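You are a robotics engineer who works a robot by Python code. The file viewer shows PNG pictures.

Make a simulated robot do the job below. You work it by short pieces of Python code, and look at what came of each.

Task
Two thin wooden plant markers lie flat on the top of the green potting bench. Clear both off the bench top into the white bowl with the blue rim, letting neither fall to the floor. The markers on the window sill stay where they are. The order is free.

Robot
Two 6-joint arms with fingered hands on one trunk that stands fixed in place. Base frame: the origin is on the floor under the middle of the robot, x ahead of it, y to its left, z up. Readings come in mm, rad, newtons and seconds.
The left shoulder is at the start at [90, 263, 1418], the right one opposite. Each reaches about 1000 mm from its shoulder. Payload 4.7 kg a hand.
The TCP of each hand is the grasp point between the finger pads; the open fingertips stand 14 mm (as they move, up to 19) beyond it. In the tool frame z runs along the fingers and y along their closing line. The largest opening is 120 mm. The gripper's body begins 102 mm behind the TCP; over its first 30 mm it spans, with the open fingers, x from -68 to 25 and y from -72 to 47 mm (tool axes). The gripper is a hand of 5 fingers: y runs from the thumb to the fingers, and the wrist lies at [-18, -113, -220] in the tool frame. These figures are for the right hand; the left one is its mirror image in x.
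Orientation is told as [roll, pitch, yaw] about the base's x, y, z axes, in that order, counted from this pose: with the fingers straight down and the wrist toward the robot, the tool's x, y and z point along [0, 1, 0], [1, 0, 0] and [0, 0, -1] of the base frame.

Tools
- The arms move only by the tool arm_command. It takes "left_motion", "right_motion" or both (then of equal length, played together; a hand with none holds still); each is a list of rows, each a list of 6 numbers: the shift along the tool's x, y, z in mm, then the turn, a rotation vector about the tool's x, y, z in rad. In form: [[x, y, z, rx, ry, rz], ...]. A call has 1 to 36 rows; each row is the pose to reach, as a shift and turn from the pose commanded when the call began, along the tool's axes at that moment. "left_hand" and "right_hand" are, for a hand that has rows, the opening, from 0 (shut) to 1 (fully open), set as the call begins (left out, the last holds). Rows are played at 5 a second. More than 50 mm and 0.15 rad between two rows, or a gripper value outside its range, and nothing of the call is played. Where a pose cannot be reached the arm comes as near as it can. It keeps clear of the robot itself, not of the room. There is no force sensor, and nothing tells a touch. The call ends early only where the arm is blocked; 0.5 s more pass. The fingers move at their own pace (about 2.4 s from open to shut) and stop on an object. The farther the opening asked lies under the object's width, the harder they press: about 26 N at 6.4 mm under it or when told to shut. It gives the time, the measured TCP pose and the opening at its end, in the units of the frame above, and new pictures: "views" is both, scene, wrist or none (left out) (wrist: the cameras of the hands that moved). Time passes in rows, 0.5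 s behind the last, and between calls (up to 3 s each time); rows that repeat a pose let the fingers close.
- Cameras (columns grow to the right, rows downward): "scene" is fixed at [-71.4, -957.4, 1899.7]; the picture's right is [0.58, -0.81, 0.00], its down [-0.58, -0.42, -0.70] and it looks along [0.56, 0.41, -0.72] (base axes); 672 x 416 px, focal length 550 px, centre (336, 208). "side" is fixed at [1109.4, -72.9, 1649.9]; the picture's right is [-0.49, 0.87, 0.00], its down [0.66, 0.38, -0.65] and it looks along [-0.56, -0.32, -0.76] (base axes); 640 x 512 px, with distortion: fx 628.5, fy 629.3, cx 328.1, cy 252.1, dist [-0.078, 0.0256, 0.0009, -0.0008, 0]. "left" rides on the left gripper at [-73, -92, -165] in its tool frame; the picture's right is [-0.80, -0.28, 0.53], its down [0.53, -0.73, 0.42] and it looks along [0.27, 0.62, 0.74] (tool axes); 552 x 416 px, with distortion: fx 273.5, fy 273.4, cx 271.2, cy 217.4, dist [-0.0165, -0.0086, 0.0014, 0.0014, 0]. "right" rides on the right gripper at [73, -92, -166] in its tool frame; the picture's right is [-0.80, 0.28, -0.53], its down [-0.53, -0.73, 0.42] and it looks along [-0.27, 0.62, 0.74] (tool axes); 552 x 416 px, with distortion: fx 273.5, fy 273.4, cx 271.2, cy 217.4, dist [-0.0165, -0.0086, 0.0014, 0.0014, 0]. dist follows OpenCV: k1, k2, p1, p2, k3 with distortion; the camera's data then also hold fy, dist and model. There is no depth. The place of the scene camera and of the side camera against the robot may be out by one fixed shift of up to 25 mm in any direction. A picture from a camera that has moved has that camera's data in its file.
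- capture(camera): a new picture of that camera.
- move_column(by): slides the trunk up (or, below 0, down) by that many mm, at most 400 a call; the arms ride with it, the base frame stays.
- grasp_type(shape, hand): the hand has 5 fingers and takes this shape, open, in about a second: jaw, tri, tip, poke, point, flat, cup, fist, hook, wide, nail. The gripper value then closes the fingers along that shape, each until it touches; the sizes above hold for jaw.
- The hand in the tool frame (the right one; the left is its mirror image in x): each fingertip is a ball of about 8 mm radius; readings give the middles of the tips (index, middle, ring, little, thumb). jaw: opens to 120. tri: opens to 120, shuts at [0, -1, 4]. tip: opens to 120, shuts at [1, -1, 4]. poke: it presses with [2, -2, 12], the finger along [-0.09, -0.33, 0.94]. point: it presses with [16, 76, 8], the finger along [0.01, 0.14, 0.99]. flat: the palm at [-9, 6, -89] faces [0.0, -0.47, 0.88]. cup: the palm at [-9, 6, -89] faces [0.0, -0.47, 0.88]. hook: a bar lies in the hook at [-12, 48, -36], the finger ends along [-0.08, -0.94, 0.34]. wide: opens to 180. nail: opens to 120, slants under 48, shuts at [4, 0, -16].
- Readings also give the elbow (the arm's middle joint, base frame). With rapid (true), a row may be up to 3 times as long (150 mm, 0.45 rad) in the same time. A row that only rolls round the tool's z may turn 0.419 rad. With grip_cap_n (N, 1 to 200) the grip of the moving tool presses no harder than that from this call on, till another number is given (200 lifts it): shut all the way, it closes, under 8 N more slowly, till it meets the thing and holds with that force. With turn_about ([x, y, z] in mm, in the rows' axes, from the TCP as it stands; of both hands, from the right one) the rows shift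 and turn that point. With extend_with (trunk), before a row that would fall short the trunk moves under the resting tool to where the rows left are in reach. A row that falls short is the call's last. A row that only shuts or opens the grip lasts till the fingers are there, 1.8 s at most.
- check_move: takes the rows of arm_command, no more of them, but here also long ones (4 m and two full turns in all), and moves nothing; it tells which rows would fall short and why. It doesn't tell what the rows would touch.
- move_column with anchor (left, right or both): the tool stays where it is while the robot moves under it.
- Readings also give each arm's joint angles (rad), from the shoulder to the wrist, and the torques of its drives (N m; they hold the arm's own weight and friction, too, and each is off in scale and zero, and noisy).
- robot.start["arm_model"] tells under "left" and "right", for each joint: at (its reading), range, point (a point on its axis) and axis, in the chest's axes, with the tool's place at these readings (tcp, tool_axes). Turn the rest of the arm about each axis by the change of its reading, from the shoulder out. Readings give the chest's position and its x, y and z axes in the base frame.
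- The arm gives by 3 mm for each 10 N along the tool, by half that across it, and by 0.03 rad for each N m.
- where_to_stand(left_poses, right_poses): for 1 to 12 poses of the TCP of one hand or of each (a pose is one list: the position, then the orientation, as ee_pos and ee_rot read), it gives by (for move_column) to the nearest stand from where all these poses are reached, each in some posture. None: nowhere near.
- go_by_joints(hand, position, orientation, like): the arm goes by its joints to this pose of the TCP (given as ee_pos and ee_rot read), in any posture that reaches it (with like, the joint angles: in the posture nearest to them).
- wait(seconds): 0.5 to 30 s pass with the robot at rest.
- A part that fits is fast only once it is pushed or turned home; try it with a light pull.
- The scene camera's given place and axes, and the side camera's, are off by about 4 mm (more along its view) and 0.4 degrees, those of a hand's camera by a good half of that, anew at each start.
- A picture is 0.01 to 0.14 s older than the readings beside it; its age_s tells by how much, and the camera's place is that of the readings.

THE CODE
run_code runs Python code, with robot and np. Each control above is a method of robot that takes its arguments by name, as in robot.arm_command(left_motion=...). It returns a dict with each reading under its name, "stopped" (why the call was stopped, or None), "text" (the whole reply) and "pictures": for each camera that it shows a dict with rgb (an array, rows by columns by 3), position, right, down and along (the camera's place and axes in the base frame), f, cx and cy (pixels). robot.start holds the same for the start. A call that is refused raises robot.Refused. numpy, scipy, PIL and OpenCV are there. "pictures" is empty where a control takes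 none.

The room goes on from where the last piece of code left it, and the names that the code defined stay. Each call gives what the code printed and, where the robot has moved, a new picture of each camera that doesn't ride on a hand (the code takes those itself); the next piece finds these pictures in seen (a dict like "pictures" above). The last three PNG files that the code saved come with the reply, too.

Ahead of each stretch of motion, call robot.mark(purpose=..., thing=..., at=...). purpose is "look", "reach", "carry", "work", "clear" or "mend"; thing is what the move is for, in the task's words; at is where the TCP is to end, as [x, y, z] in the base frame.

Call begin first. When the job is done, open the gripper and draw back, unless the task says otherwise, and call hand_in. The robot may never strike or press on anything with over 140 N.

Request:
begin()

```text
The code runs in /workdir/runs/start0.
clock: 0.0
left_ee_pos: [720.4, -73.1, 1239.8]
left_ee_rot: [-0.001, 0.003, 0.001]
left_finger_gap: 119.6
left_shape: jaw
left_fingertips: [[-6.8, 68.0, 4.2], [13.3, 67.7, 5.3], [33.4, 69.7, 0.1], [50.4, 67.2, -21.8], [-0.8, -69.2, 3.6]]
left_joint angles: [1.089, -0.332, 0.0, 1.485, -0.358, -1.895, 0.325]
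left_joint torques: [29.47, -3.69, 1.7, 10.15, -0.74, 1.2, -0.08]
left_elbow: [409.9, 63.7, 1217.6]
right_ee_pos: [416.5, -575.0, 1069.8]
right_ee_rot: [0.002, -0.002, 0.0]
right_finger_gap: 119.5
right_shape: jaw
right_fingertips: [[6.6, 67.8, 4.3], [-13.5, 67.8, 4.9], [-32.3, 69.4, 0.0], [-50.8, 67.4, -21.9], [0.3, -68.6, 3.9]]
right_joint angles: [-0.684, 1.833, 0.0, 2.157, 0.574, -0.414, 1.234]
right_joint torques: [7.24, 17.27, 1.02, -0.47, -0.4, 0.42, -0.06]
right_elbow: [68.2, -685.0, 1507.5]
trunk travel left (down, up): [-883.0, 57.0]
chest position: [3.9, -4.7, 1410.2]
chest axes: [[1.0, 0.0, -0.0034], [0.0, 1.0, 0.0031], [0.0034, -0.0031, 1.0]]
at 0 s; pictures: scene, side
```

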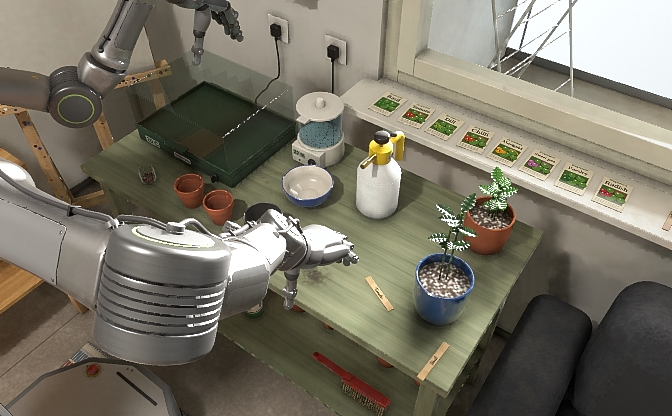

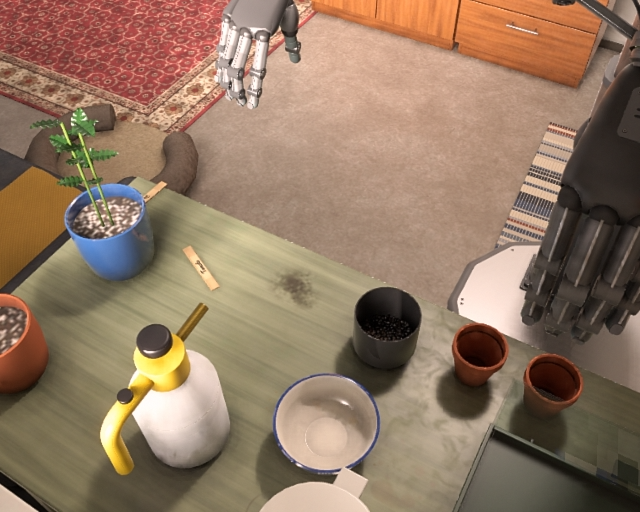

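```python
from PIL import Image
import cv2
print(robot.start.keys())
for k,v in robot.start['pictures'].items():
    print(k,{a:b for a,b in v.items() if a!='rgb'})
print(robot.start['arm_model'])
P=robot.start['pictures']
def crop(p,box,s,name):
    im=Image.fromarray(p['rgb']).crop(box); im=im.resize((im.width*s,im.height*s),Image.BICUBIC); im.save(name)
crop(P['scene'],(330,230,500,400),6,'a.png')
crop(P['side'],(100,150,260,310),6,'b.png')
r=robot.capture(camera='right'); print(r['text'])
Image.fromarray(r['pictures']['right']['rgb']).resize((1104,832),Image.BICUBIC).save('c.png')
R0=r['pictures']['right']
print({a:b for a,b in R0.items() if a!='rgb'})
```

```text
dict_keys(['stopped', 'text', 'clock', 'left_ee_pos', 'left_ee_rot', 'left_finger_gap', 'left_shape', 'left_fingertips', 'left_joint angles', 'left_joint torques', 'left_elbow', 'right_ee_pos', 'right_ee_rot', 'right_finger_gap', 'right_shape', 'right_fingertips', 'right_joint angles', 'right_joint torques', 'right_elbow', 'trunk travel left (down, up)', 'chest position', 'chest axes', 'pictures', 'arm_model'])
scene {'position': array([ -71.4, -957.4, 1899.7]), 'right': array([ 0.5835, -0.8121,  0.    ]), 'down': array([-0.5836, -0.4193, -0.6954]), 'along': array([ 0.5648,  0.4058, -0.7186]), 'f': 550.4, 'cx': 336.0, 'cy': 208.0, 'age_s': 0.056}
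right {'position': array([ 325.6, -502.7, 1238.3]), 'right': array([ 0.28  , -0.8036,  0.5252]), 'down': array([-0.7329, -0.5323, -0.4238]), 'along': array([ 0.6201, -0.2662, -0.738 ]), 'f': 273.5, 'cx': 271.2, 'cy': 217.4, 'fy': 273.4, 'dist': array([-0.0165, -0.0086,  0.0014,  0.0014,  0.    ]), 'model': 'radial', 'age_s': 0.045}
left {'position': array([ 629. , -145.4, 1405.9]), 'right': array([-0.2789, -0.804 , -0.5251]), 'down': array([-0.7333,  0.5313, -0.4241]), 'along': array([ 0.62  ,  0.2667, -0.7378]), 'f': 273.5, 'cx': 271.2, 'cy': 217.4, 'fy': 273.4, 'dist': array([-0.0165, -0.0086,  0.0014,  0.0014,  0.    ]), 'model': 'radial', 'age_s': 0.025}
side {'position': array([1109.4,  -72.9, 1649.9]), 'right': array([-0.4924,  0.8704,  0.    ]), 'down': array([ 0.6635,  0.3754, -0.6471]), 'along': array([-0.5632, -0.3187, -0.7624]), 'f': 628.5, 'cx': 328.1, 'cy': 252.1, 'fy': 629.3, 'dist': array([-0.078 ,  0.0256,  0.0009, -0.0008,  0.    ]), 'model': 'radial', 'age_s': 0.06}
{'left': {'at': [1.08909, -0.33091, 0.0, 1.4844, -0.35797, -1.8963, 0.32428], 'range': [[-1.15192, 2.96706], [-0.40143, 2.56563], [0.0, 0.0], [0.03491, 2.51327], [-2.86234, 2.86234], [-2.00713, 2.00713], [-3.00197, 3.00197]], 'point': [[65.2, 195.6, -4.0], [85.0, 267.7, 7.3], [176.9, 209.4, -60.4], [406.2, 65.2, -190.6], [482.4, 20.2, -126.5], [597.8, -45.8, 50.9], [631.1, -46.0, 7.2]], 'axis': [[0.001, -0.9563, -0.2926], [0.4603, -0.2593, 0.849], [0.0, 0.0, 0.0], [-0.5228, -0.8521, 0.0232], [-0.5205, 0.2975, -0.8003], [-0.2532, -0.949, -0.1881], [-0.6062, 0.0041, 0.7953]], 'slides': [False, False, False, False, False, False, False], 'tcp': [712.4, -64.8, -168.6], 'tool_axes': [[-0.0003, 1.0, -0.0054], [1.0, 0.0003, 0.0056], [0.0056, -0.0054, -1.0]]}, 'right': {'at': [-0.68347, 1.83242, 0.0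, 2.15758, 0.57386, -0.41364, 1.23325], 'range': [[-1.15192, 2.96706], [-0.40143, 2.56563], [0.0, 0.0], [0.03491, 2.51327], [-2.86234, 2.86234], [-2.00713, 2.00713], [-3.00197, 3.00197]], 'point': [[65.2, -186.9, -2.9], [51.1, -261.0, 2.1], [47.9, -384.3, 36.7], [65.5, -678.1, 97.9], [147.8, -668.2, 26.7], [294.4, -584.8, -117.2], [327.8, -585.0, -161.0]], 'axis': [[-0.001, -0.9544, 0.2985], [-0.7775, 0.1885, 0.6], [0.0, 0.0, 0.0], [0.6284, 0.1946, 0.7531], [0.6613, 0.376, -0.649], [0.7501, -0.3284, 0.574], [0.6066, -0.004, -0.795]], 'slides': [False, False, False, False, False, False, False], 'tcp': [409.2, -568.1, -336.9], 'tool_axes': [[0.0, 1.0, -0.005], [1.0, 0.0, 0.0061], [0.0061, -0.005, -1.0]]}}
taken
{'position': array([ 325.6, -502.7, 1238.3]), 'right': array([ 0.28  , -0.8036,  0.5252]), 'down': array([-0.7329, -0.5323, -0.4238]), 'along': array([ 0.6201, -0.2662, -0.738 ]), 'f': 273.5, 'cx': 271.2, 'cy': 217.4, 'fy': 273.4, 'dist': array([-0.0165, -0.0086,  0.0014,  0.0014,  0.    ]), 'model': 'radial', 'age_s': 0.045}
at 0 s; pictures: a.png, b.png, c.png
```

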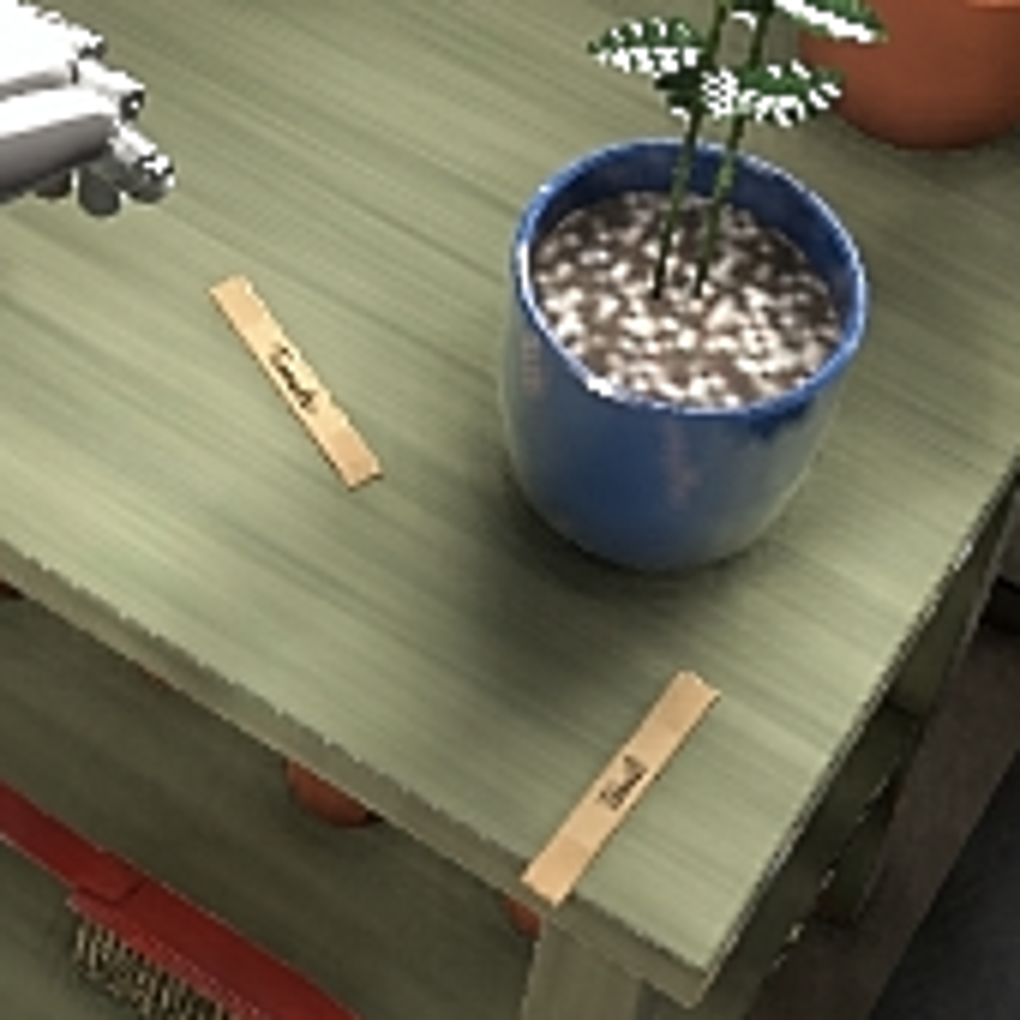

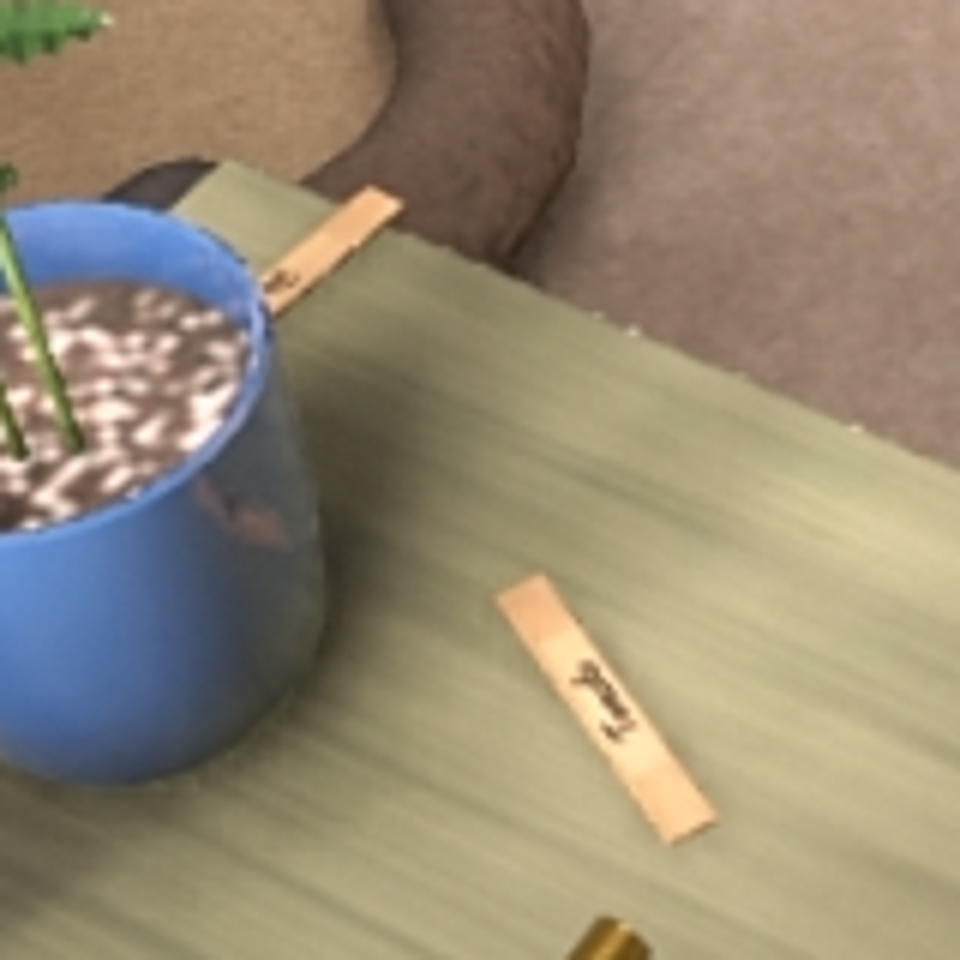

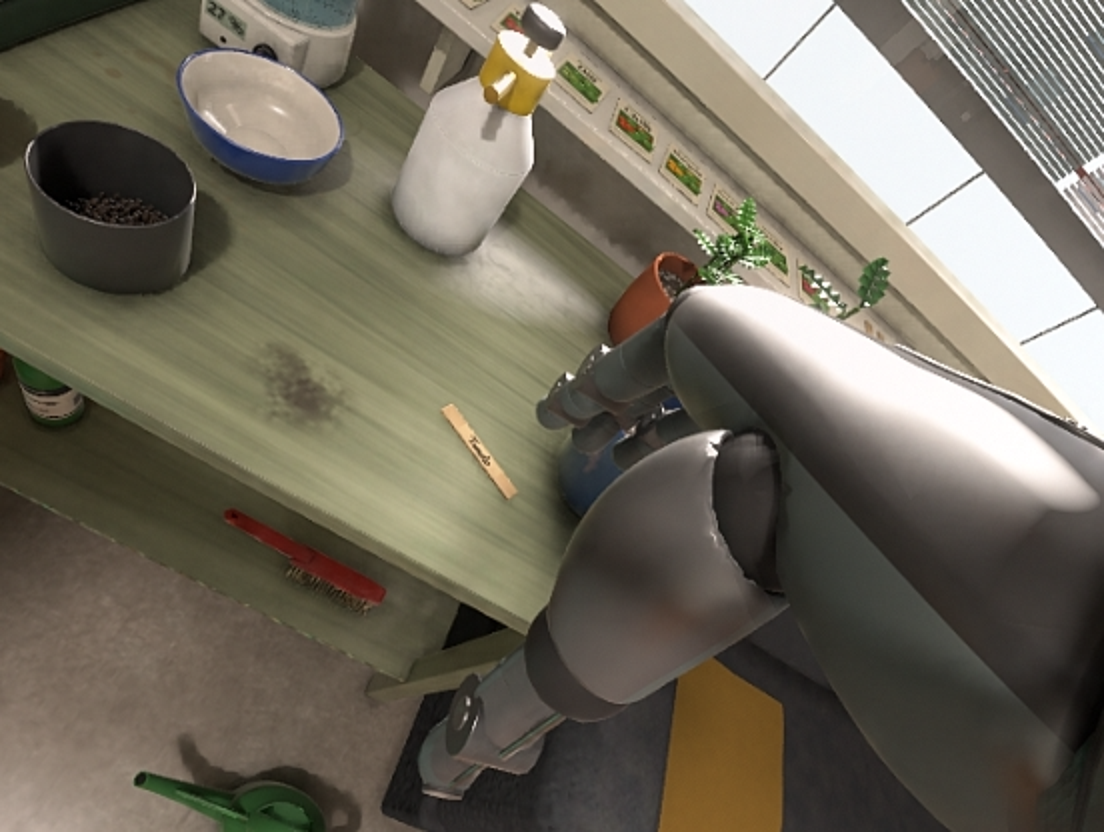

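```python
from scipy.spatial.transform import Rotation as Rot
from scipy.optimize import least_squares
def ray(p,u,v):
    f=p['f'];fy=p.get('fy',f)
    K=np.array([[f,0,p['cx']],[0,fy,p['cy']],[0,0,1.]])
    d=p.get('dist',np.zeros(5))
    x,y=cv2.undistortPoints(np.array([[[u,v]]],float),K,np.array(d,float))[0,0]
    r=x*p['right']+y*p['down']+p['along']; return np.array(p['position'],float),r/np.linalg.norm(r)
def proj(p,X):
    X=np.atleast_2d(np.array(X,float))-p['position']
    c=np.stack([X@p['right'],X@p['down'],X@p['along']],1)
    f=p['f'];fy=p.get('fy',f)
    K=np.array([[f,0,p['cx']],[0,fy,p['cy']],[0,0,1.]])
    return cv2.projectPoints(c,np.zeros(3),np.zeros(3),K,np.array(p.get('dist',np.zeros(5)),float))[0][:,0]
def tri(obs):
    A=np.zeros((3,3));b=np.zeros(3);rs=[]
    for p,u,v in obs:
        o,r=ray(p,u,v);M=np.eye(3)-np.outer(r,r);A+=M;b+=M@o;rs.append((o,M))
    X=np.linalg.solve(A,b);return X.round(1),[round(float(np.linalg.norm(M@(X-o))),1) for o,M in rs]
def onz(p,u,v,z):
    o,r=ray(p,u,v);return (o+r*(z-o[2])/r[2]).round(1)
def S(x,y): return (P['scene'],330+(x+.5)/6-.5,230+(y+.5)/6-.5)
def D(x,y): return (P['side'],100+(x+.5)/6-.5,150+(y+.5)/6-.5)
def Rr(x,y): return (R0,(x+.5)/2-.5,(y+.5)/2-.5)
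T=[[S(209,291),D(718,821),Rr(441,409)],[S(243,275),D(672,843),Rr(453,403)],[S(383,474),D(495,597),Rr(517,492)],[S(351,491),D(543,573),Rr(507,499)]]
for t in T: print(tri(t),tri(t[:2]),tri([t[0],t[2]]),tri(t[1:]))
print(tri([S(522,880),D(404,205)]),tri([S(558,906),D(370,186)]),tri([S(705,975),D(226,161)]))
L0=robot.capture(camera='left')['pictures']['left']
Image.fromarray(L0['rgb']).resize((1104,832),Image.BICUBIC).save('a.png')
crop(R0,(200,180,300,270),10,'b.png')
Image.fromarray(P['scene']['rgb']).resize((1344,832),Image.BICUBIC).save('c.png')
```

```text
(array([ 639.3, -544.9,  808.9]), [9.9, 4.8, 6.2]) (array([ 638.6, -542.1,  806.4]), [7.0, 7.0]) (array([ 617.8, -547.5,  837.5]), [3.5, 3.5]) (array([ 643.4, -549.1,  807.5]), [1.6, 1.6])
(array([ 652.8, -551.7,  810. ]), [9.1, 4.2, 6.3]) (array([ 652.3, -548.7,  807.5]), [6.2, 6.2]) (array([ 631.6, -554.3,  837.6]), [2.8, 2.8]) (array([ 656.5, -555.8,  808.3]), [2.1, 2.1])
(array([ 604.7, -648.9,  809.8]), [9.5, 5.9, 4.4]) (array([ 604.3, -647.1,  807.5]), [7.5, 7.5]) (array([ 591.4, -646.5,  827.2]), [3.9, 3.9]) (array([ 608.6, -653.6,  808. ]), [0.2, 0.2])
(array([ 590.9, -642.2,  810.2]), [9.3, 5.4, 4.5]) (array([ 590. , -640.9,  807.5]), [7.1, 7.1]) (array([ 579.2, -640.2,  826. ]), [4.6, 4.6]) (array([ 594.9, -646.2,  809.3]), [0.3, 0.3])
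(array([ 486.9, -776.8,  808.4]), [7.4, 7.4]) (array([ 485.6, -792.1,  808.7]), [7.4, 7.4]) (array([ 495.9, -845.8,  803.7]), [7.7, 7.7])
at 0 s; pictures: a.png, b.png, c.png
```

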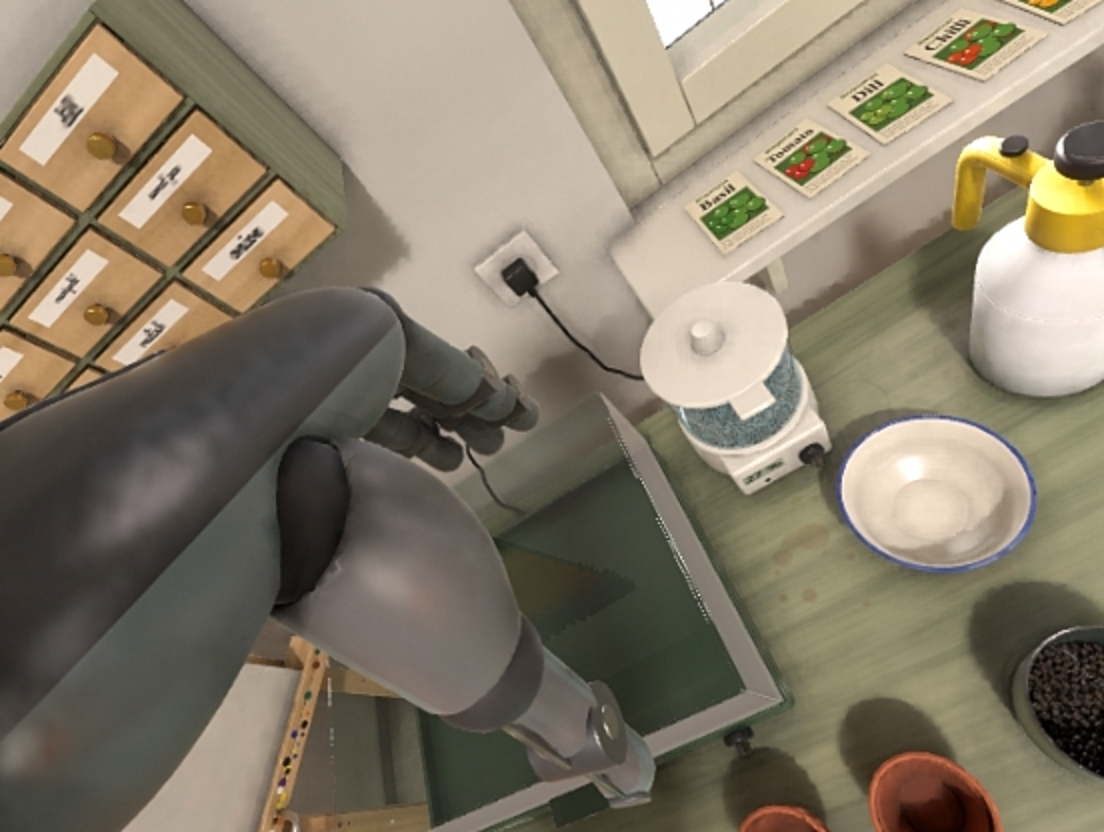

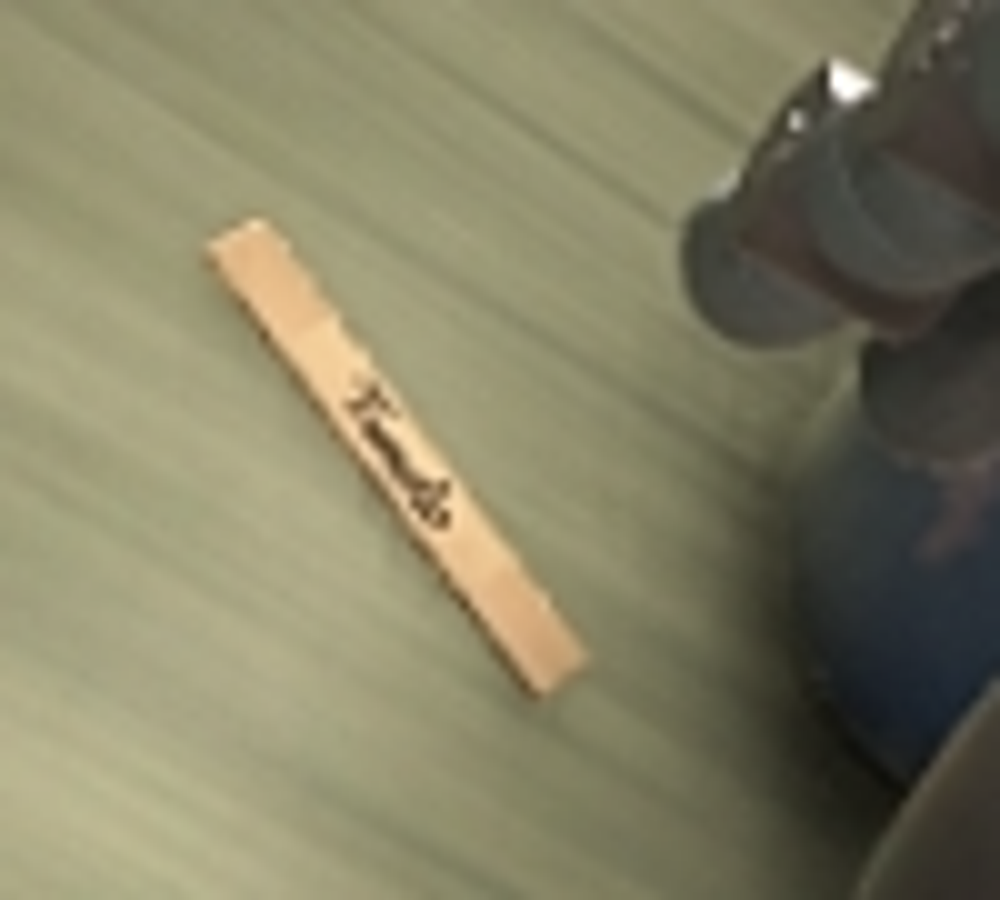

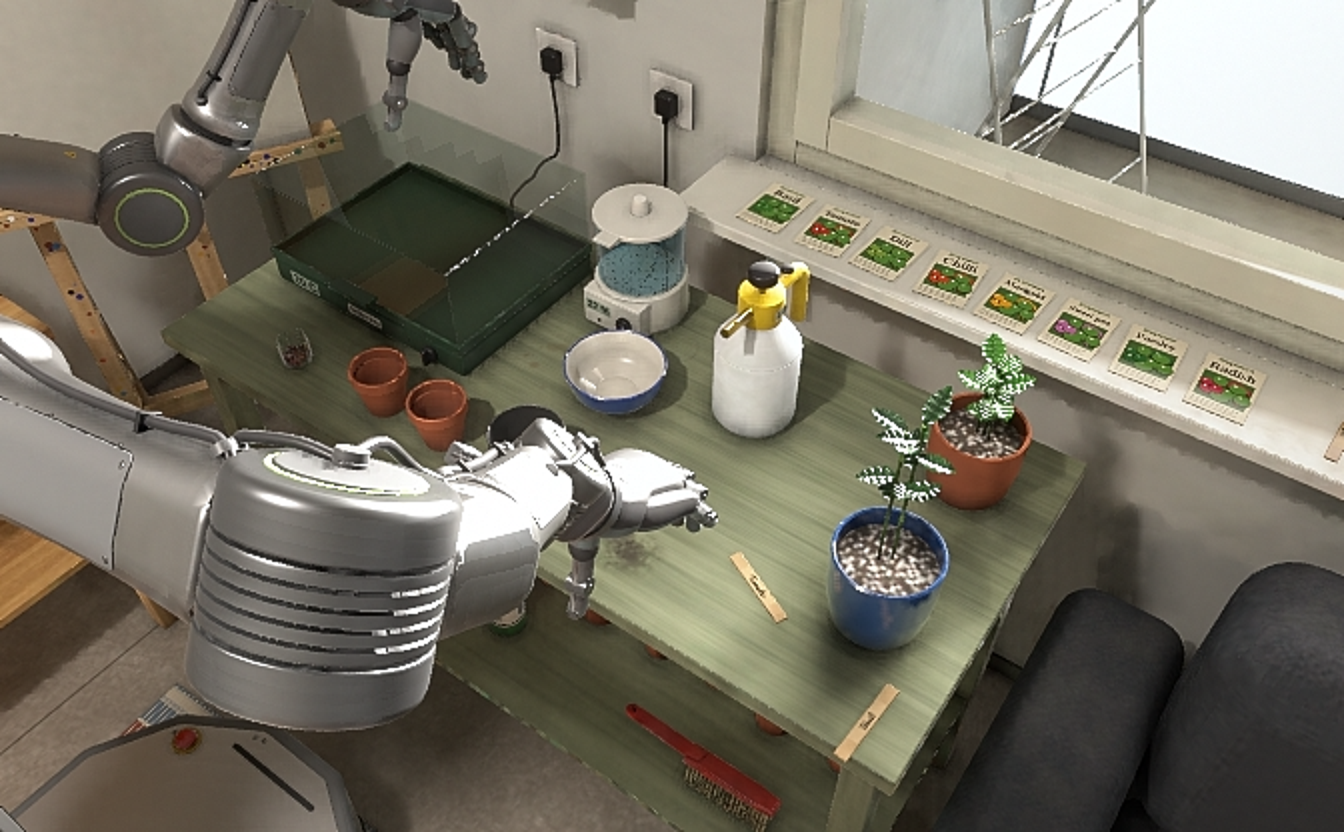

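```python
def crop(p,box,s,name=None,pts=None,grid=True):
    from PIL import ImageDraw
    im=Image.fromarray(p['rgb']).crop(box); im=im.resize((im.width*s,im.height*s),Image.BICUBIC)
    d=ImageDraw.Draw(im)
    if pts is not None:
        for u,v in pts:
            x=(u-box[0]+.5)*s;y=(v-box[1]+.5)*s
            d.ellipse((x-2,y-2,x+2,y+2),fill=(255,0,0))
    if name: im.save(name)
    return im
def fitcircle(obs,x0):
    def res(q):
        out=[]
        for p,pts in obs:
            for u,v in pts:
                o,r=ray(p,u,v);X=o+r*(q[2]-o[2])/r[2]
                out.append(np.hypot(*(X[:2]-q[:2]))-q[3])
        return out
    s=least_squares(res,x0);return s.x.round(1),np.round(s.fun,1)
# pot rim outer
sc=[S(*a)[1:] for a in [(512,260),(560,170),(660,140),(780,170),(868,290),(820,390),(700,420),(570,370)]]
sd=[(65,220),(75,197),(112,183),(140,193),(146,208),(130,231),(95,240),(72,234)]
print('pot',fitcircle([(P['scene'],sc),(P['side'],sd)],[690,-740,930,65]))
h=lambda L:[((x+.5)/2-.5,(y+.5)/2-.5) for x,y in L]
bl=h([(838,490),(870,435),(935,415),(1000,435),(1038,495),(1010,550),(945,572),(875,550)])
br=h([(177,80),(195,55),(230,48),(290,66),(344,130),(325,158),(290,164),(215,135)])
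bs=h([(564,365),(585,337),(620,330),(655,342),(668,368),(650,393),(615,401),(578,390)])
bd=[(273,424),(290,386),(327,373),(365,388),(381,425),(365,461),(327,475),(288,460)]
print('bowl LR',fitcircle([(L0,bl),(R0,br)],[760,-280,860,75]))
print('bowl SD',fitcircle([(P['scene'],bs),(P['side'],bd)],[760,-280,860,75]))
print('bowl all',fitcircle([(L0,bl),(R0,br),(P['side'],bd)],[760,-280,860,75]))
print('sprayer cap',tri([(P['scene'],381.5,135),(P['side'],154,338),(R0,272,11)]))
print('nozzle',tri([(P['scene'],362,165),(P['side'],203,308),(R0,246,47)]))
print('appl knob',tri([(P['scene'],320,99),(L0,352.5,165)]))
print('blk',fitcircle([(P['side'],[(354,315),(365,294),(388,286),(412,295),(421,316),(410,336),(386,342),(363,334)]),(R0,h([(25,155),(45,128),(85,120),(150,136),(196,190),(175,218),(135,227),(60,205)]))],[570,-270,900,50]))
print('plant top',tri([(P['scene'],470,194),(P['side'],33,125)]),tri([(P['scene'],437,205),(P['side'],80,110)]),tri([(P['scene'],429,237),(P['side'],119,154)]))
for a in [(522,880),(558,906),(720,695),(686,671)]: print('basil',onz(*S(*a),807.5))
for a in [(404,205),(370,186),(272,318),(260,278)]: print('basil side',onz(*D(*a),807.5))
for a in [(226,161),(520,278),(958,468)]: print('edge side',onz(*D(*a),806))
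for a in [(705,975),(0,535),(1019,455)]: print('edge scene',onz(*S(*a),806))
crop(P['scene'],(400,150,540,340),5,'a.png');crop(P['side'],(10,90,190,290),5,'b.png')
```

```text
pot (array([ 671.2, -727.5,  925.3,   65.1]), array([ 7.2,  4.3, -1.2, -6.3, -7.8, -4.2,  0.8,  5.7,  5.7,  7. , -0.2,
       -7.1, -5.8, -2.5, -0.7,  5.1]))
bowl LR (array([ 792. , -264.6,  863.5,   71.8]), array([ 0. , -0.8,  1.2,  0.7,  0. , -1.5, -0.9, -1.5,  1. , -0.9,  0.7,
        1.5, -1.8, -1.8,  1.6,  2.5]))
bowl SD (array([ 784.1, -253.3,  860.5,   72.6]), array([ 4.1,  3.4, -1.3, -6.2, -5.8, -2.3, -1.3,  1.6,  4.7,  4.6,  0.9,
       -3.3, -4.4, -1.1,  1.8,  4.8]))
bowl all (array([ 790.7, -262. ,  863.3,   72.3]), array([-2. , -0.3,  3.4,  3. ,  1. , -2.6, -3.8, -5. , -2.3, -4. , -1.3,
        1.7,  0.7, -0.1,  2.1,  0.6, -6.1, -2.7,  1.1,  4.7,  6.4,  6. ,
        1.8, -2.5]))
sprayer cap (array([ 869.4, -431.2, 1049.2]), [9.6, 3.9, 7.0])
nozzle (array([ 788.1, -430.9, 1009.4]), [10.8, 4.1, 8.4])
appl knob (array([ 943. , -179. , 1019.8]), [6.5, 6.5])
blk (array([ 605.7, -260.6,  884.5,   49.4]), array([-2.8, -3.4,  2. ,  4.7,  3. ,  1.9, -0.2,  0.1, -3.7, -2.2, -1.5,
        0.4,  3.3,  1.8,  0.3, -3.8]))
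plant top (array([ 726.4, -724.6, 1135.5]), [10.5, 10.5]) (array([ 667.7, -689.1, 1133.2]), [16.2, 16.2]) (array([ 647.9, -681.6, 1045.6]), [4.5, 4.5])
basil [ 482.  -771.2  807.5]
basil [ 480.8 -786.5  807.5]
basil [ 589.  -793.9  807.5]
basil [ 590.6 -779.   807.5]
basil side [ 489.8 -784.4  807.5]
basil side [ 488.2 -800.   807.5]
basil side [ 551.  -788.2  807.5]
basil side [ 538.9 -803.4  807.5]
edge side [ 501. -851.  806.]
edge side [ 497.  -731.5  806. ]
edge side [ 496.8 -563.8  806. ]
edge scene [ 489.  -840.5  806. ]
edge scene [ 489.9 -535.9  806. ]
edge scene [ 753.4 -839.8  806. ]
at 0 s; pictures: a.png, b.png
```

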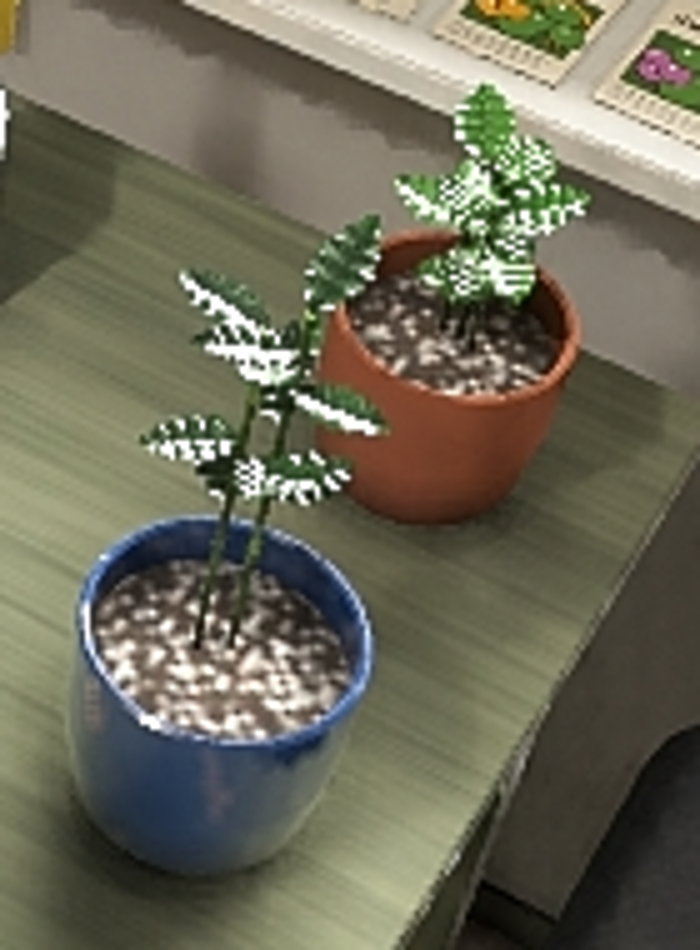

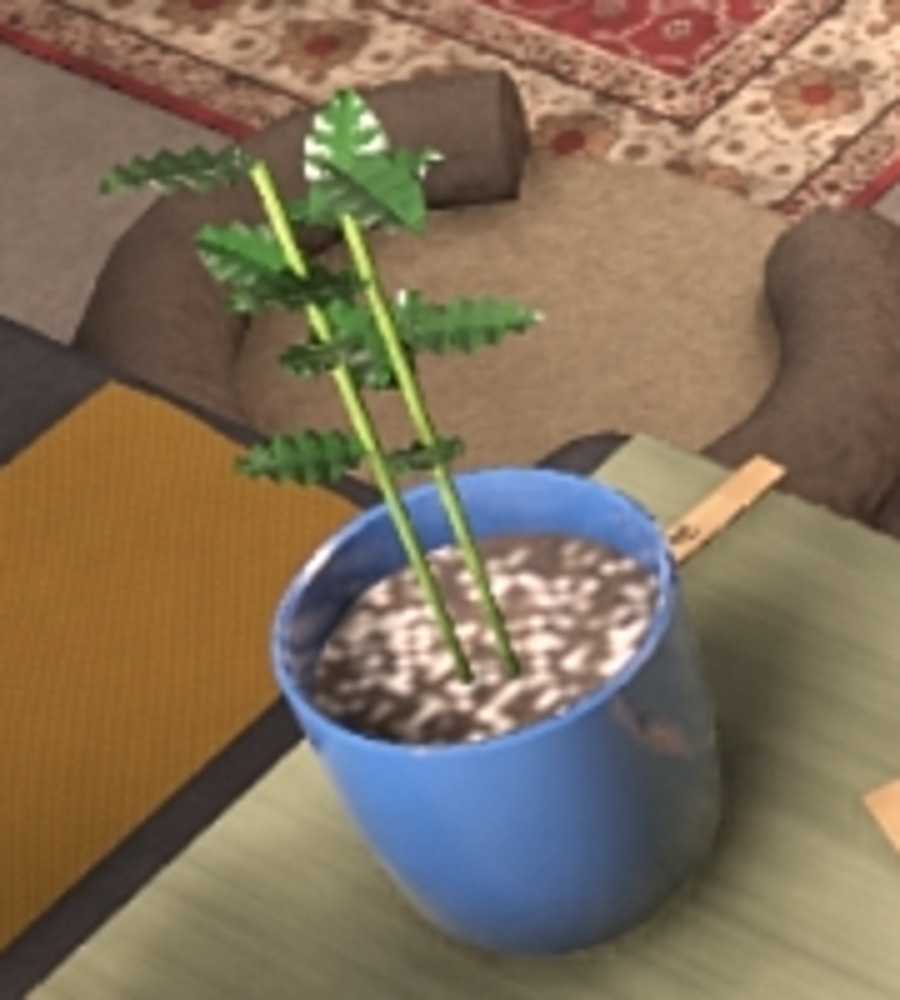

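```python
B0=np.array([[0,1,0],[1,0,0],[0,0,-1.]]).T
def RM(rpy): return Rot.from_euler('xyz',rpy).as_matrix()@B0
cmd={'p':np.array(robot.start['right_ee_pos'],float),'R':RM(robot.start['right_ee_rot'])}
def torows(poses,c=None):
    c=c or cmd
    return [list(map(float,np.r_[c['R'].T@(np.array(p)-c['p']),Rot.from_matrix(c['R'].T@R).as_rotvec()])) for p,R in poses]
d=np.radians
tom=([634,-585,812],RM([0,0,d(-26)]));bowl=([792,-265,850],RM([0,0,d(-10)]));bas=([535,-790,812],RM([0,0,d(-94)]))
print(robot.check_move(right_motion=torows([tom,([634,-585,930],tom[1]),([792,-265,930],bowl[1]),bowl]))['text'])
print(robot.check_move(right_motion=torows([tom,([792,-265,930],bowl[1]),([520,-550,930],RM([0,0,d(-60)])),([500,-790,880],bas[1]),bas]))['text'])
print(robot.where_to_stand(right_poses=[[634,-585,812,0,0,d(-26)],[792,-265,850,0,0,d(-10)],[535,-790,812,0,0,d(-94)]])['text'])
```

```text
every row is in reach
right fingertips at the last pose, as now bent (base frame): [[858.0, -269.0, 846.0], [855.0, -289.0, 845.0], [852.0, -309.0, 850.0], [847.0, -326.0, 872.0], [722.0, -252.0, 847.0]]
every row is in reach
right fingertips at the last pose, as now bent (base frame): [[535.0, -857.0, 810.0], [515.0, -856.0, 809.0], [495.0, -856.0, 814.0], [477.0, -852.0, 836.0], [538.0, -720.0, 810.0]]
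by: -300.0
at 0 s; pictures: scene, side
```

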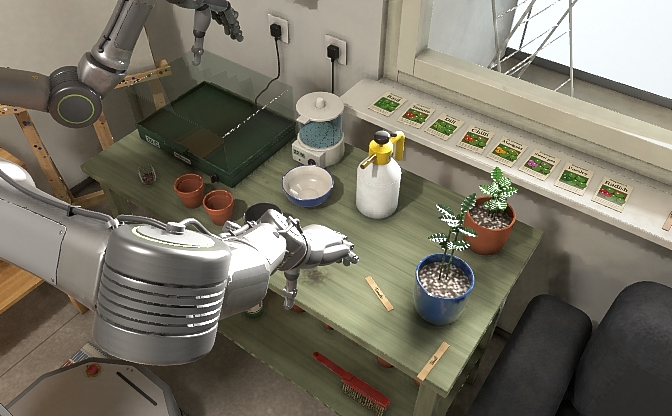

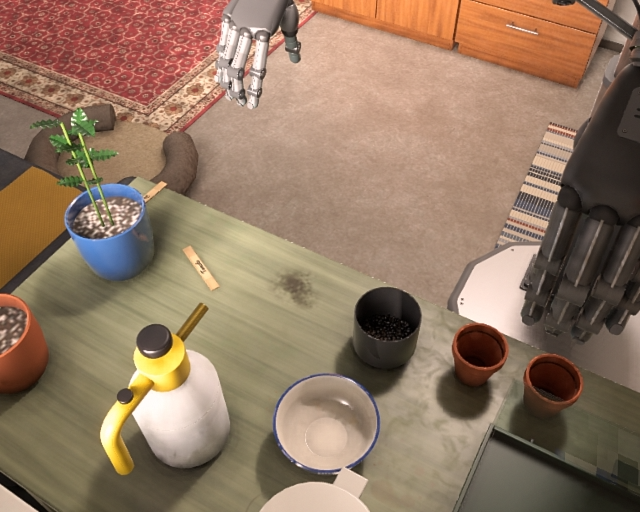

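```python
from scipy.interpolate import CubicSpline, PchipInterpolator
def path(wps,step=38,ang=0.11,nmin=2):
    # wps: list of (pos, rpy); smooth, eased
    pts=np.array([cmd['p']]+[w[0] for w in wps],float)
    e0=Rot.from_matrix(cmd['R']@B0.T).as_euler('xyz')
    es=np.array([e0]+[w[1] for w in wps],float)
    seg=np.maximum(np.linalg.norm(np.diff(pts,axis=0),axis=1)/step,np.linalg.norm(np.diff(es,axis=0),axis=1)/ang)
    s=np.r_[0,np.cumsum(seg)]
    f=PchipInterpolator(s,np.c_[pts,es])
    n=max(nmin,int(np.ceil(s[-1]*1.25)))
    while True:
        t=np.linspace(0,1,n+1); tt=np.linspace(0,1,401)
        v=np.minimum(1,np.minimum(tt,1-tt)/0.22+0.15); c=np.r_[0,np.cumsum((v[1:]+v[:-1])/2)]; c/=c[-1]
        q=f(np.interp(t,tt,c)*s[-1])
        if np.linalg.norm(np.diff(q[:,:3],axis=0),axis=1).max()<48 and np.linalg.norm(np.diff(q[:,3:],axis=0),axis=1).max()<0.14: break
        n+=1
    return [(a[:3],RM(a[3:])) for a in q[1:]]
def play(poses,**kw):
    r=robot.arm_command(right_motion=torows(poses),**kw)
    if r['stopped']: print('STOPPED',r['stopped'])
    else: cmd['p']=np.array(poses[-1][0],float);cmd['R']=poses[-1][1]
    show(r);return r
def show(r):
    print('cmd',cmd['p'].round(1),'meas',r['right_ee_pos'],r['right_ee_rot'],'gap',r['right_finger_gap'])
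    print(' tips',r['right_fingertips'],'\n tq',r['right_joint torques'],'q',r['right_joint angles'],'chest',r['chest position'],'t',r['clock'])
robot.mark(purpose='reach',thing='the wooden plant marker (Tomato) on the bench top',at=[634,-585,812])
r=robot.grasp_type(shape='nail',hand='right');show(r)
r=play(path([([615,-575,885],[0,0,d(-26)])]),right_hand=27/120,views='both')
R1=r['pictures']['right'];r1=r
Image.fromarray(R1['rgb']).resize((1104,832),Image.BICUBIC).save('a.png')
```

```text
cmd [ 416.5 -575.  1069.8] meas [416.3, -575.0, 1070.2] [0.002, 0.0, 0.0] gap 116.0
 tips [[0.2, 63.4, 4.6], [-10.1, -4.3, -49.2], [-30.0, -7.2, -63.9], [-43.2, -11.0, -66.5], [-0.9, -69.2, 2.5]] 
 tq [7.47, 16.91, 1.09, -0.25, -0.24, 0.42, -0.11] q [-0.691, 1.843, 0.0, 2.157, 0.56, -0.407, 1.255] chest [3.8, -4.7, 1410.3] t 0.9
cmd [ 615. -575.  885.] meas [614.0, -573.2, 885.8] [-0.001, 0.003, -0.451] gap 27.1
 tips [[3.0, 22.2, -14.4], [-10.1, -5.1, -55.6], [-29.6, -8.2, -65.1], [-44.2, -9.4, -72.4], [3.1, -23.1, -16.0]] 
 tq [15.05, 17.93, 1.21, 7.79, -0.54, 1.11, -0.03] q [0.169, 0.675, 0.0, 1.55, 0.36, -1.147, 0.536] chest [5.8, -4.1, 1410.3] t 3.8
at 4 s; pictures: scene, side, a.png
```

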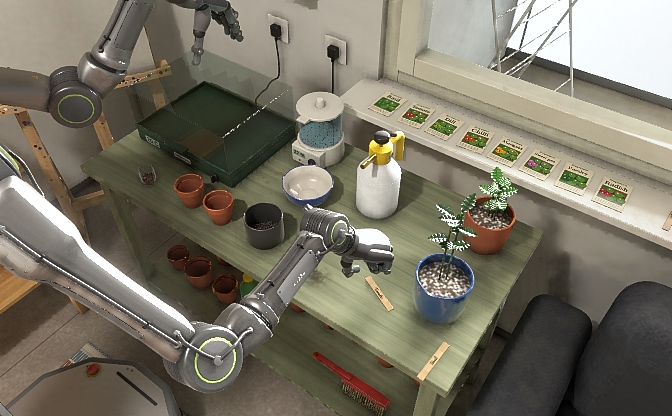

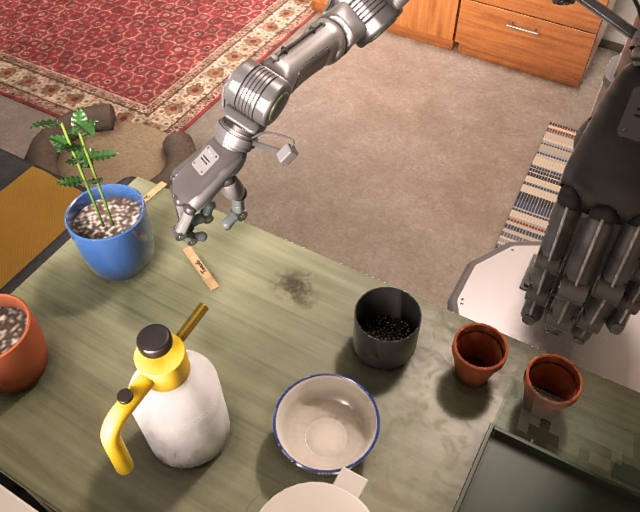

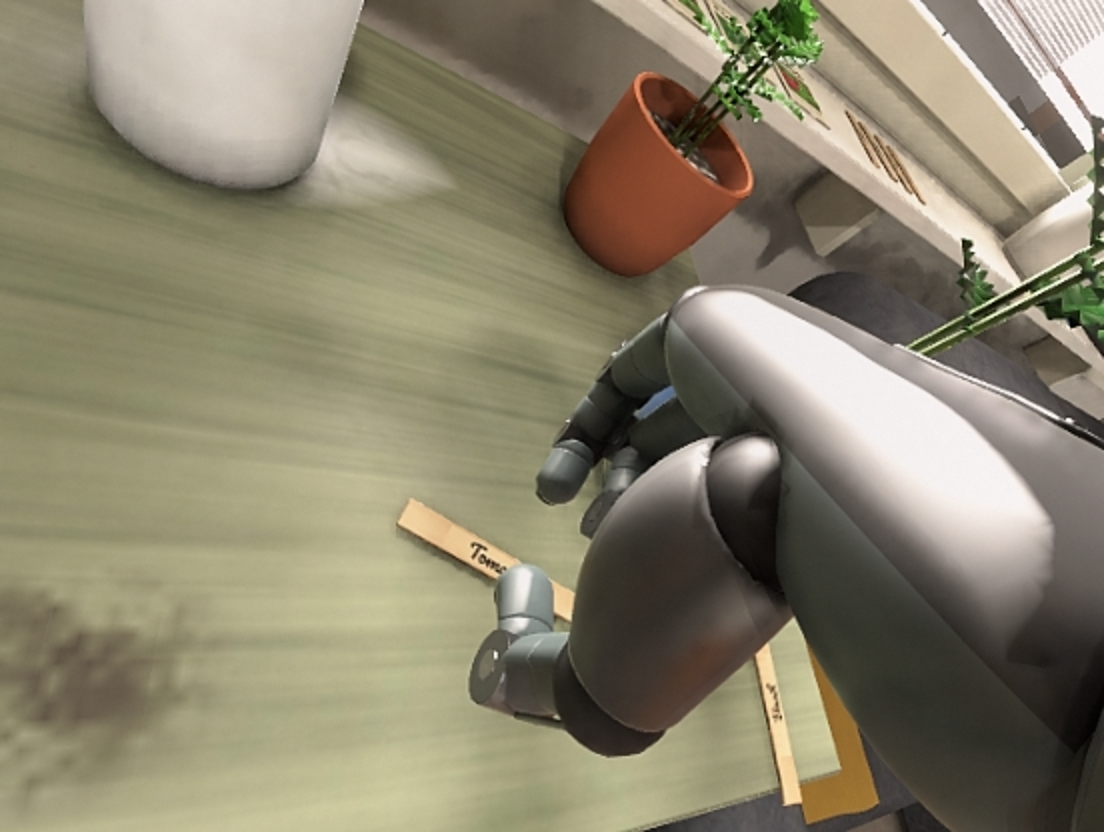

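```python
tips=np.array(r1['right_fingertips']);Rm=RM(r1['right_ee_rot']);pm=np.array(r1['right_ee_pos'])
tw=pm+tips@Rm.T;print(tw)
crop(R1,(185,215,305,335),8,'a.png',pts=proj(R1,tw[[0,4]]))
crop(R1,(345,310,445,416),8,'b.png')
sd=r1['pictures']['side'];sc=r1['pictures']['scene']
crop(sd,(150,170,270,300),8,'c.png',pts=proj(sd,tw))
```

```text
[[ 635.33291496 -580.18200797  900.13032811]
 [ 605.18210209 -580.08988293  941.42512193]
 [ 593.92254394 -596.29282179  950.95387433]
 [ 586.50182926 -608.91294373  958.27203775]
 [ 594.61117274 -560.34802861  901.86611991]]
Traceback (most recent call last):
  File "code6", line 6, in <module>
    sd=r1['pictures']['side'];sc=r1['pictures']['scene']
       ~~~~~~~~~~~~~~^^^^^^^^
KeyError: 'side'
at 4 s; pictures: a.png, b.png
```

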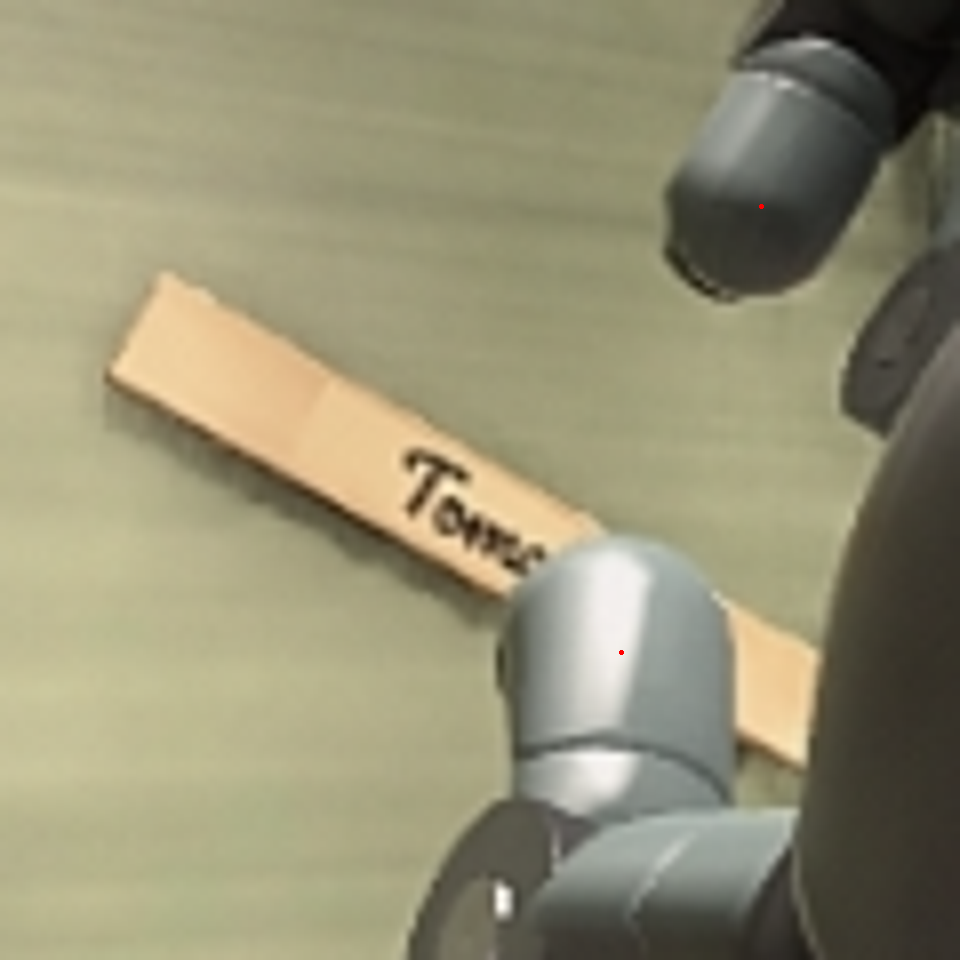

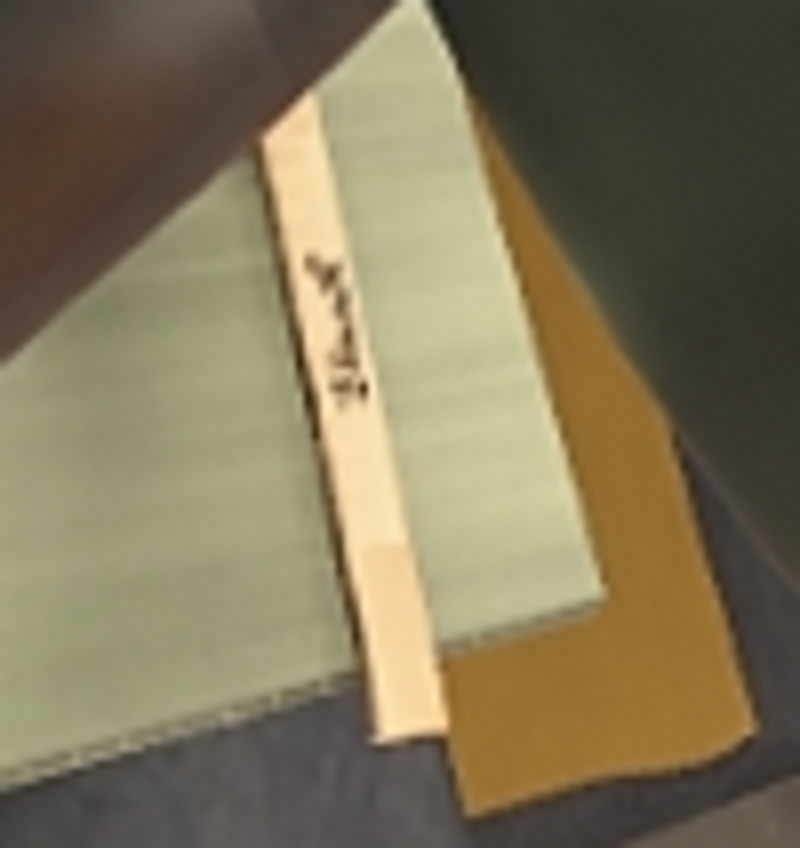

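```python
def C(p,x0,y0,s): return lambda x,y:(p,x0+(x+.5)/s-.5,y0+(y+.5)/s-.5)
A1=C(R1,185,215,8);A0=C(R0,200,180,10);Bq=C(R1,345,310,8)
print(tri([A1(108,370),A0(205,249)]),tri([A1(165,271),A0(258,217)]))
print(tri([A1(108,370),D(718,821)]),tri([A1(165,271),D(672,843)]))
for z in (806,809,812):
    a=[onz(*A1(*q),z) for q in [(108,370),(165,271),(500,593),(600,523),(800,763),(815,652)]]
    print(z,a)
    print('  R0',[onz(*A0(*q),z) for q in [(205,249),(258,217),(541,696),(590,660)]])
    print('  basil',[onz(*Bq(*q),z) for q in [(374,742),(447,735),(261,145),(317,95),(606,598),(0,775)]])
sd=robot.capture(camera='side')['pictures']['side'];sc=robot.capture(camera='scene')['pictures']['scene']
crop(sd,(150,170,270,300),8,'a.png',pts=proj(sd,tw))
crop(sc,(320,215,440,325),8,'b.png',pts=proj(sc,tw))
```

```text
(array([ 648.3, -551.4,  801.6]), [0.4, 0.4]) (array([ 660.6, -557.5,  803.7]), [0.8, 0.8])
(array([ 644.9, -547.3,  810.5]), [1.6, 1.6]) (array([ 657.7, -553.9,  811. ]), [1.7, 1.7])
806 [array([ 647. , -550.4,  806. ]), array([ 660.2, -557.3,  806. ]), array([ 622. , -601.2,  806. ]), array([ 631.5, -616.6,  806. ]), array([ 600.9, -644. ,  806. ]), array([ 615.3, -648.6,  806. ])]
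  R0 [array([ 644.7, -550.6,  806. ]), array([ 658.3, -556.5,  806. ]), array([ 597.9, -648.3,  806. ]), array([ 610.8, -654.9,  806. ])]
  basil [array([ 496.5, -777.9,  806. ]), array([ 494.5, -794.5,  806. ]), array([ 576.8, -785.1,  806. ]), array([ 583.8, -802.4,  806. ]), array([ 505.4, -842.5,  806. ]), array([ 505. , -704.5,  806. ])]
809 [array([ 646. , -549.4,  809. ]), array([ 659. , -556.3,  809. ]), array([ 621.3, -599.6,  809. ]), array([ 630.7, -614.8,  809. ]), array([ 600.4, -641.9,  809. ]), array([ 614.6, -646.5,  809. ])]
  R0 [array([ 642.5, -550.2,  809. ]), array([ 656. , -556.2,  809. ]), array([ 596. , -647.3,  809. ]), array([ 608.8, -653.9,  809. ])]
  basil [array([ 497.3, -774.1,  809. ]), array([ 495.4, -790.5,  809. ]), array([ 576.7, -781.3,  809. ]), array([ 583.5, -798.3,  809. ]), array([ 506.1, -837.9,  809. ]), array([ 505.7, -701.6,  809. ])]
812 [array([ 644.9, -548.4,  812. ]), array([ 657.9, -555.2,  812. ]), array([ 620.5, -598. ,  812. ]), array([ 629.8, -613. ,  812. ]), array([ 599.9, -639.8,  812. ]), array([ 614. , -644.3,  812. ])]
  R0 [array([ 640.2, -549.9,  812. ]), array([ 653.7, -555.8,  812. ]), array([ 594.1, -646.2,  812. ]), array([ 606.8, -652.8,  812. ])]
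  basil [array([ 498.1, -770.4,  812. ]), array([ 496.2, -786.6,  812. ]), array([ 576.5, -777.4,  812. ]), array([ 583.3, -794.3,  812. ]), array([ 506.8, -833.4,  812. ]), array([ 506.4, -698.8,  812. ])]
at 4 s; pictures: a.png, b.png
```

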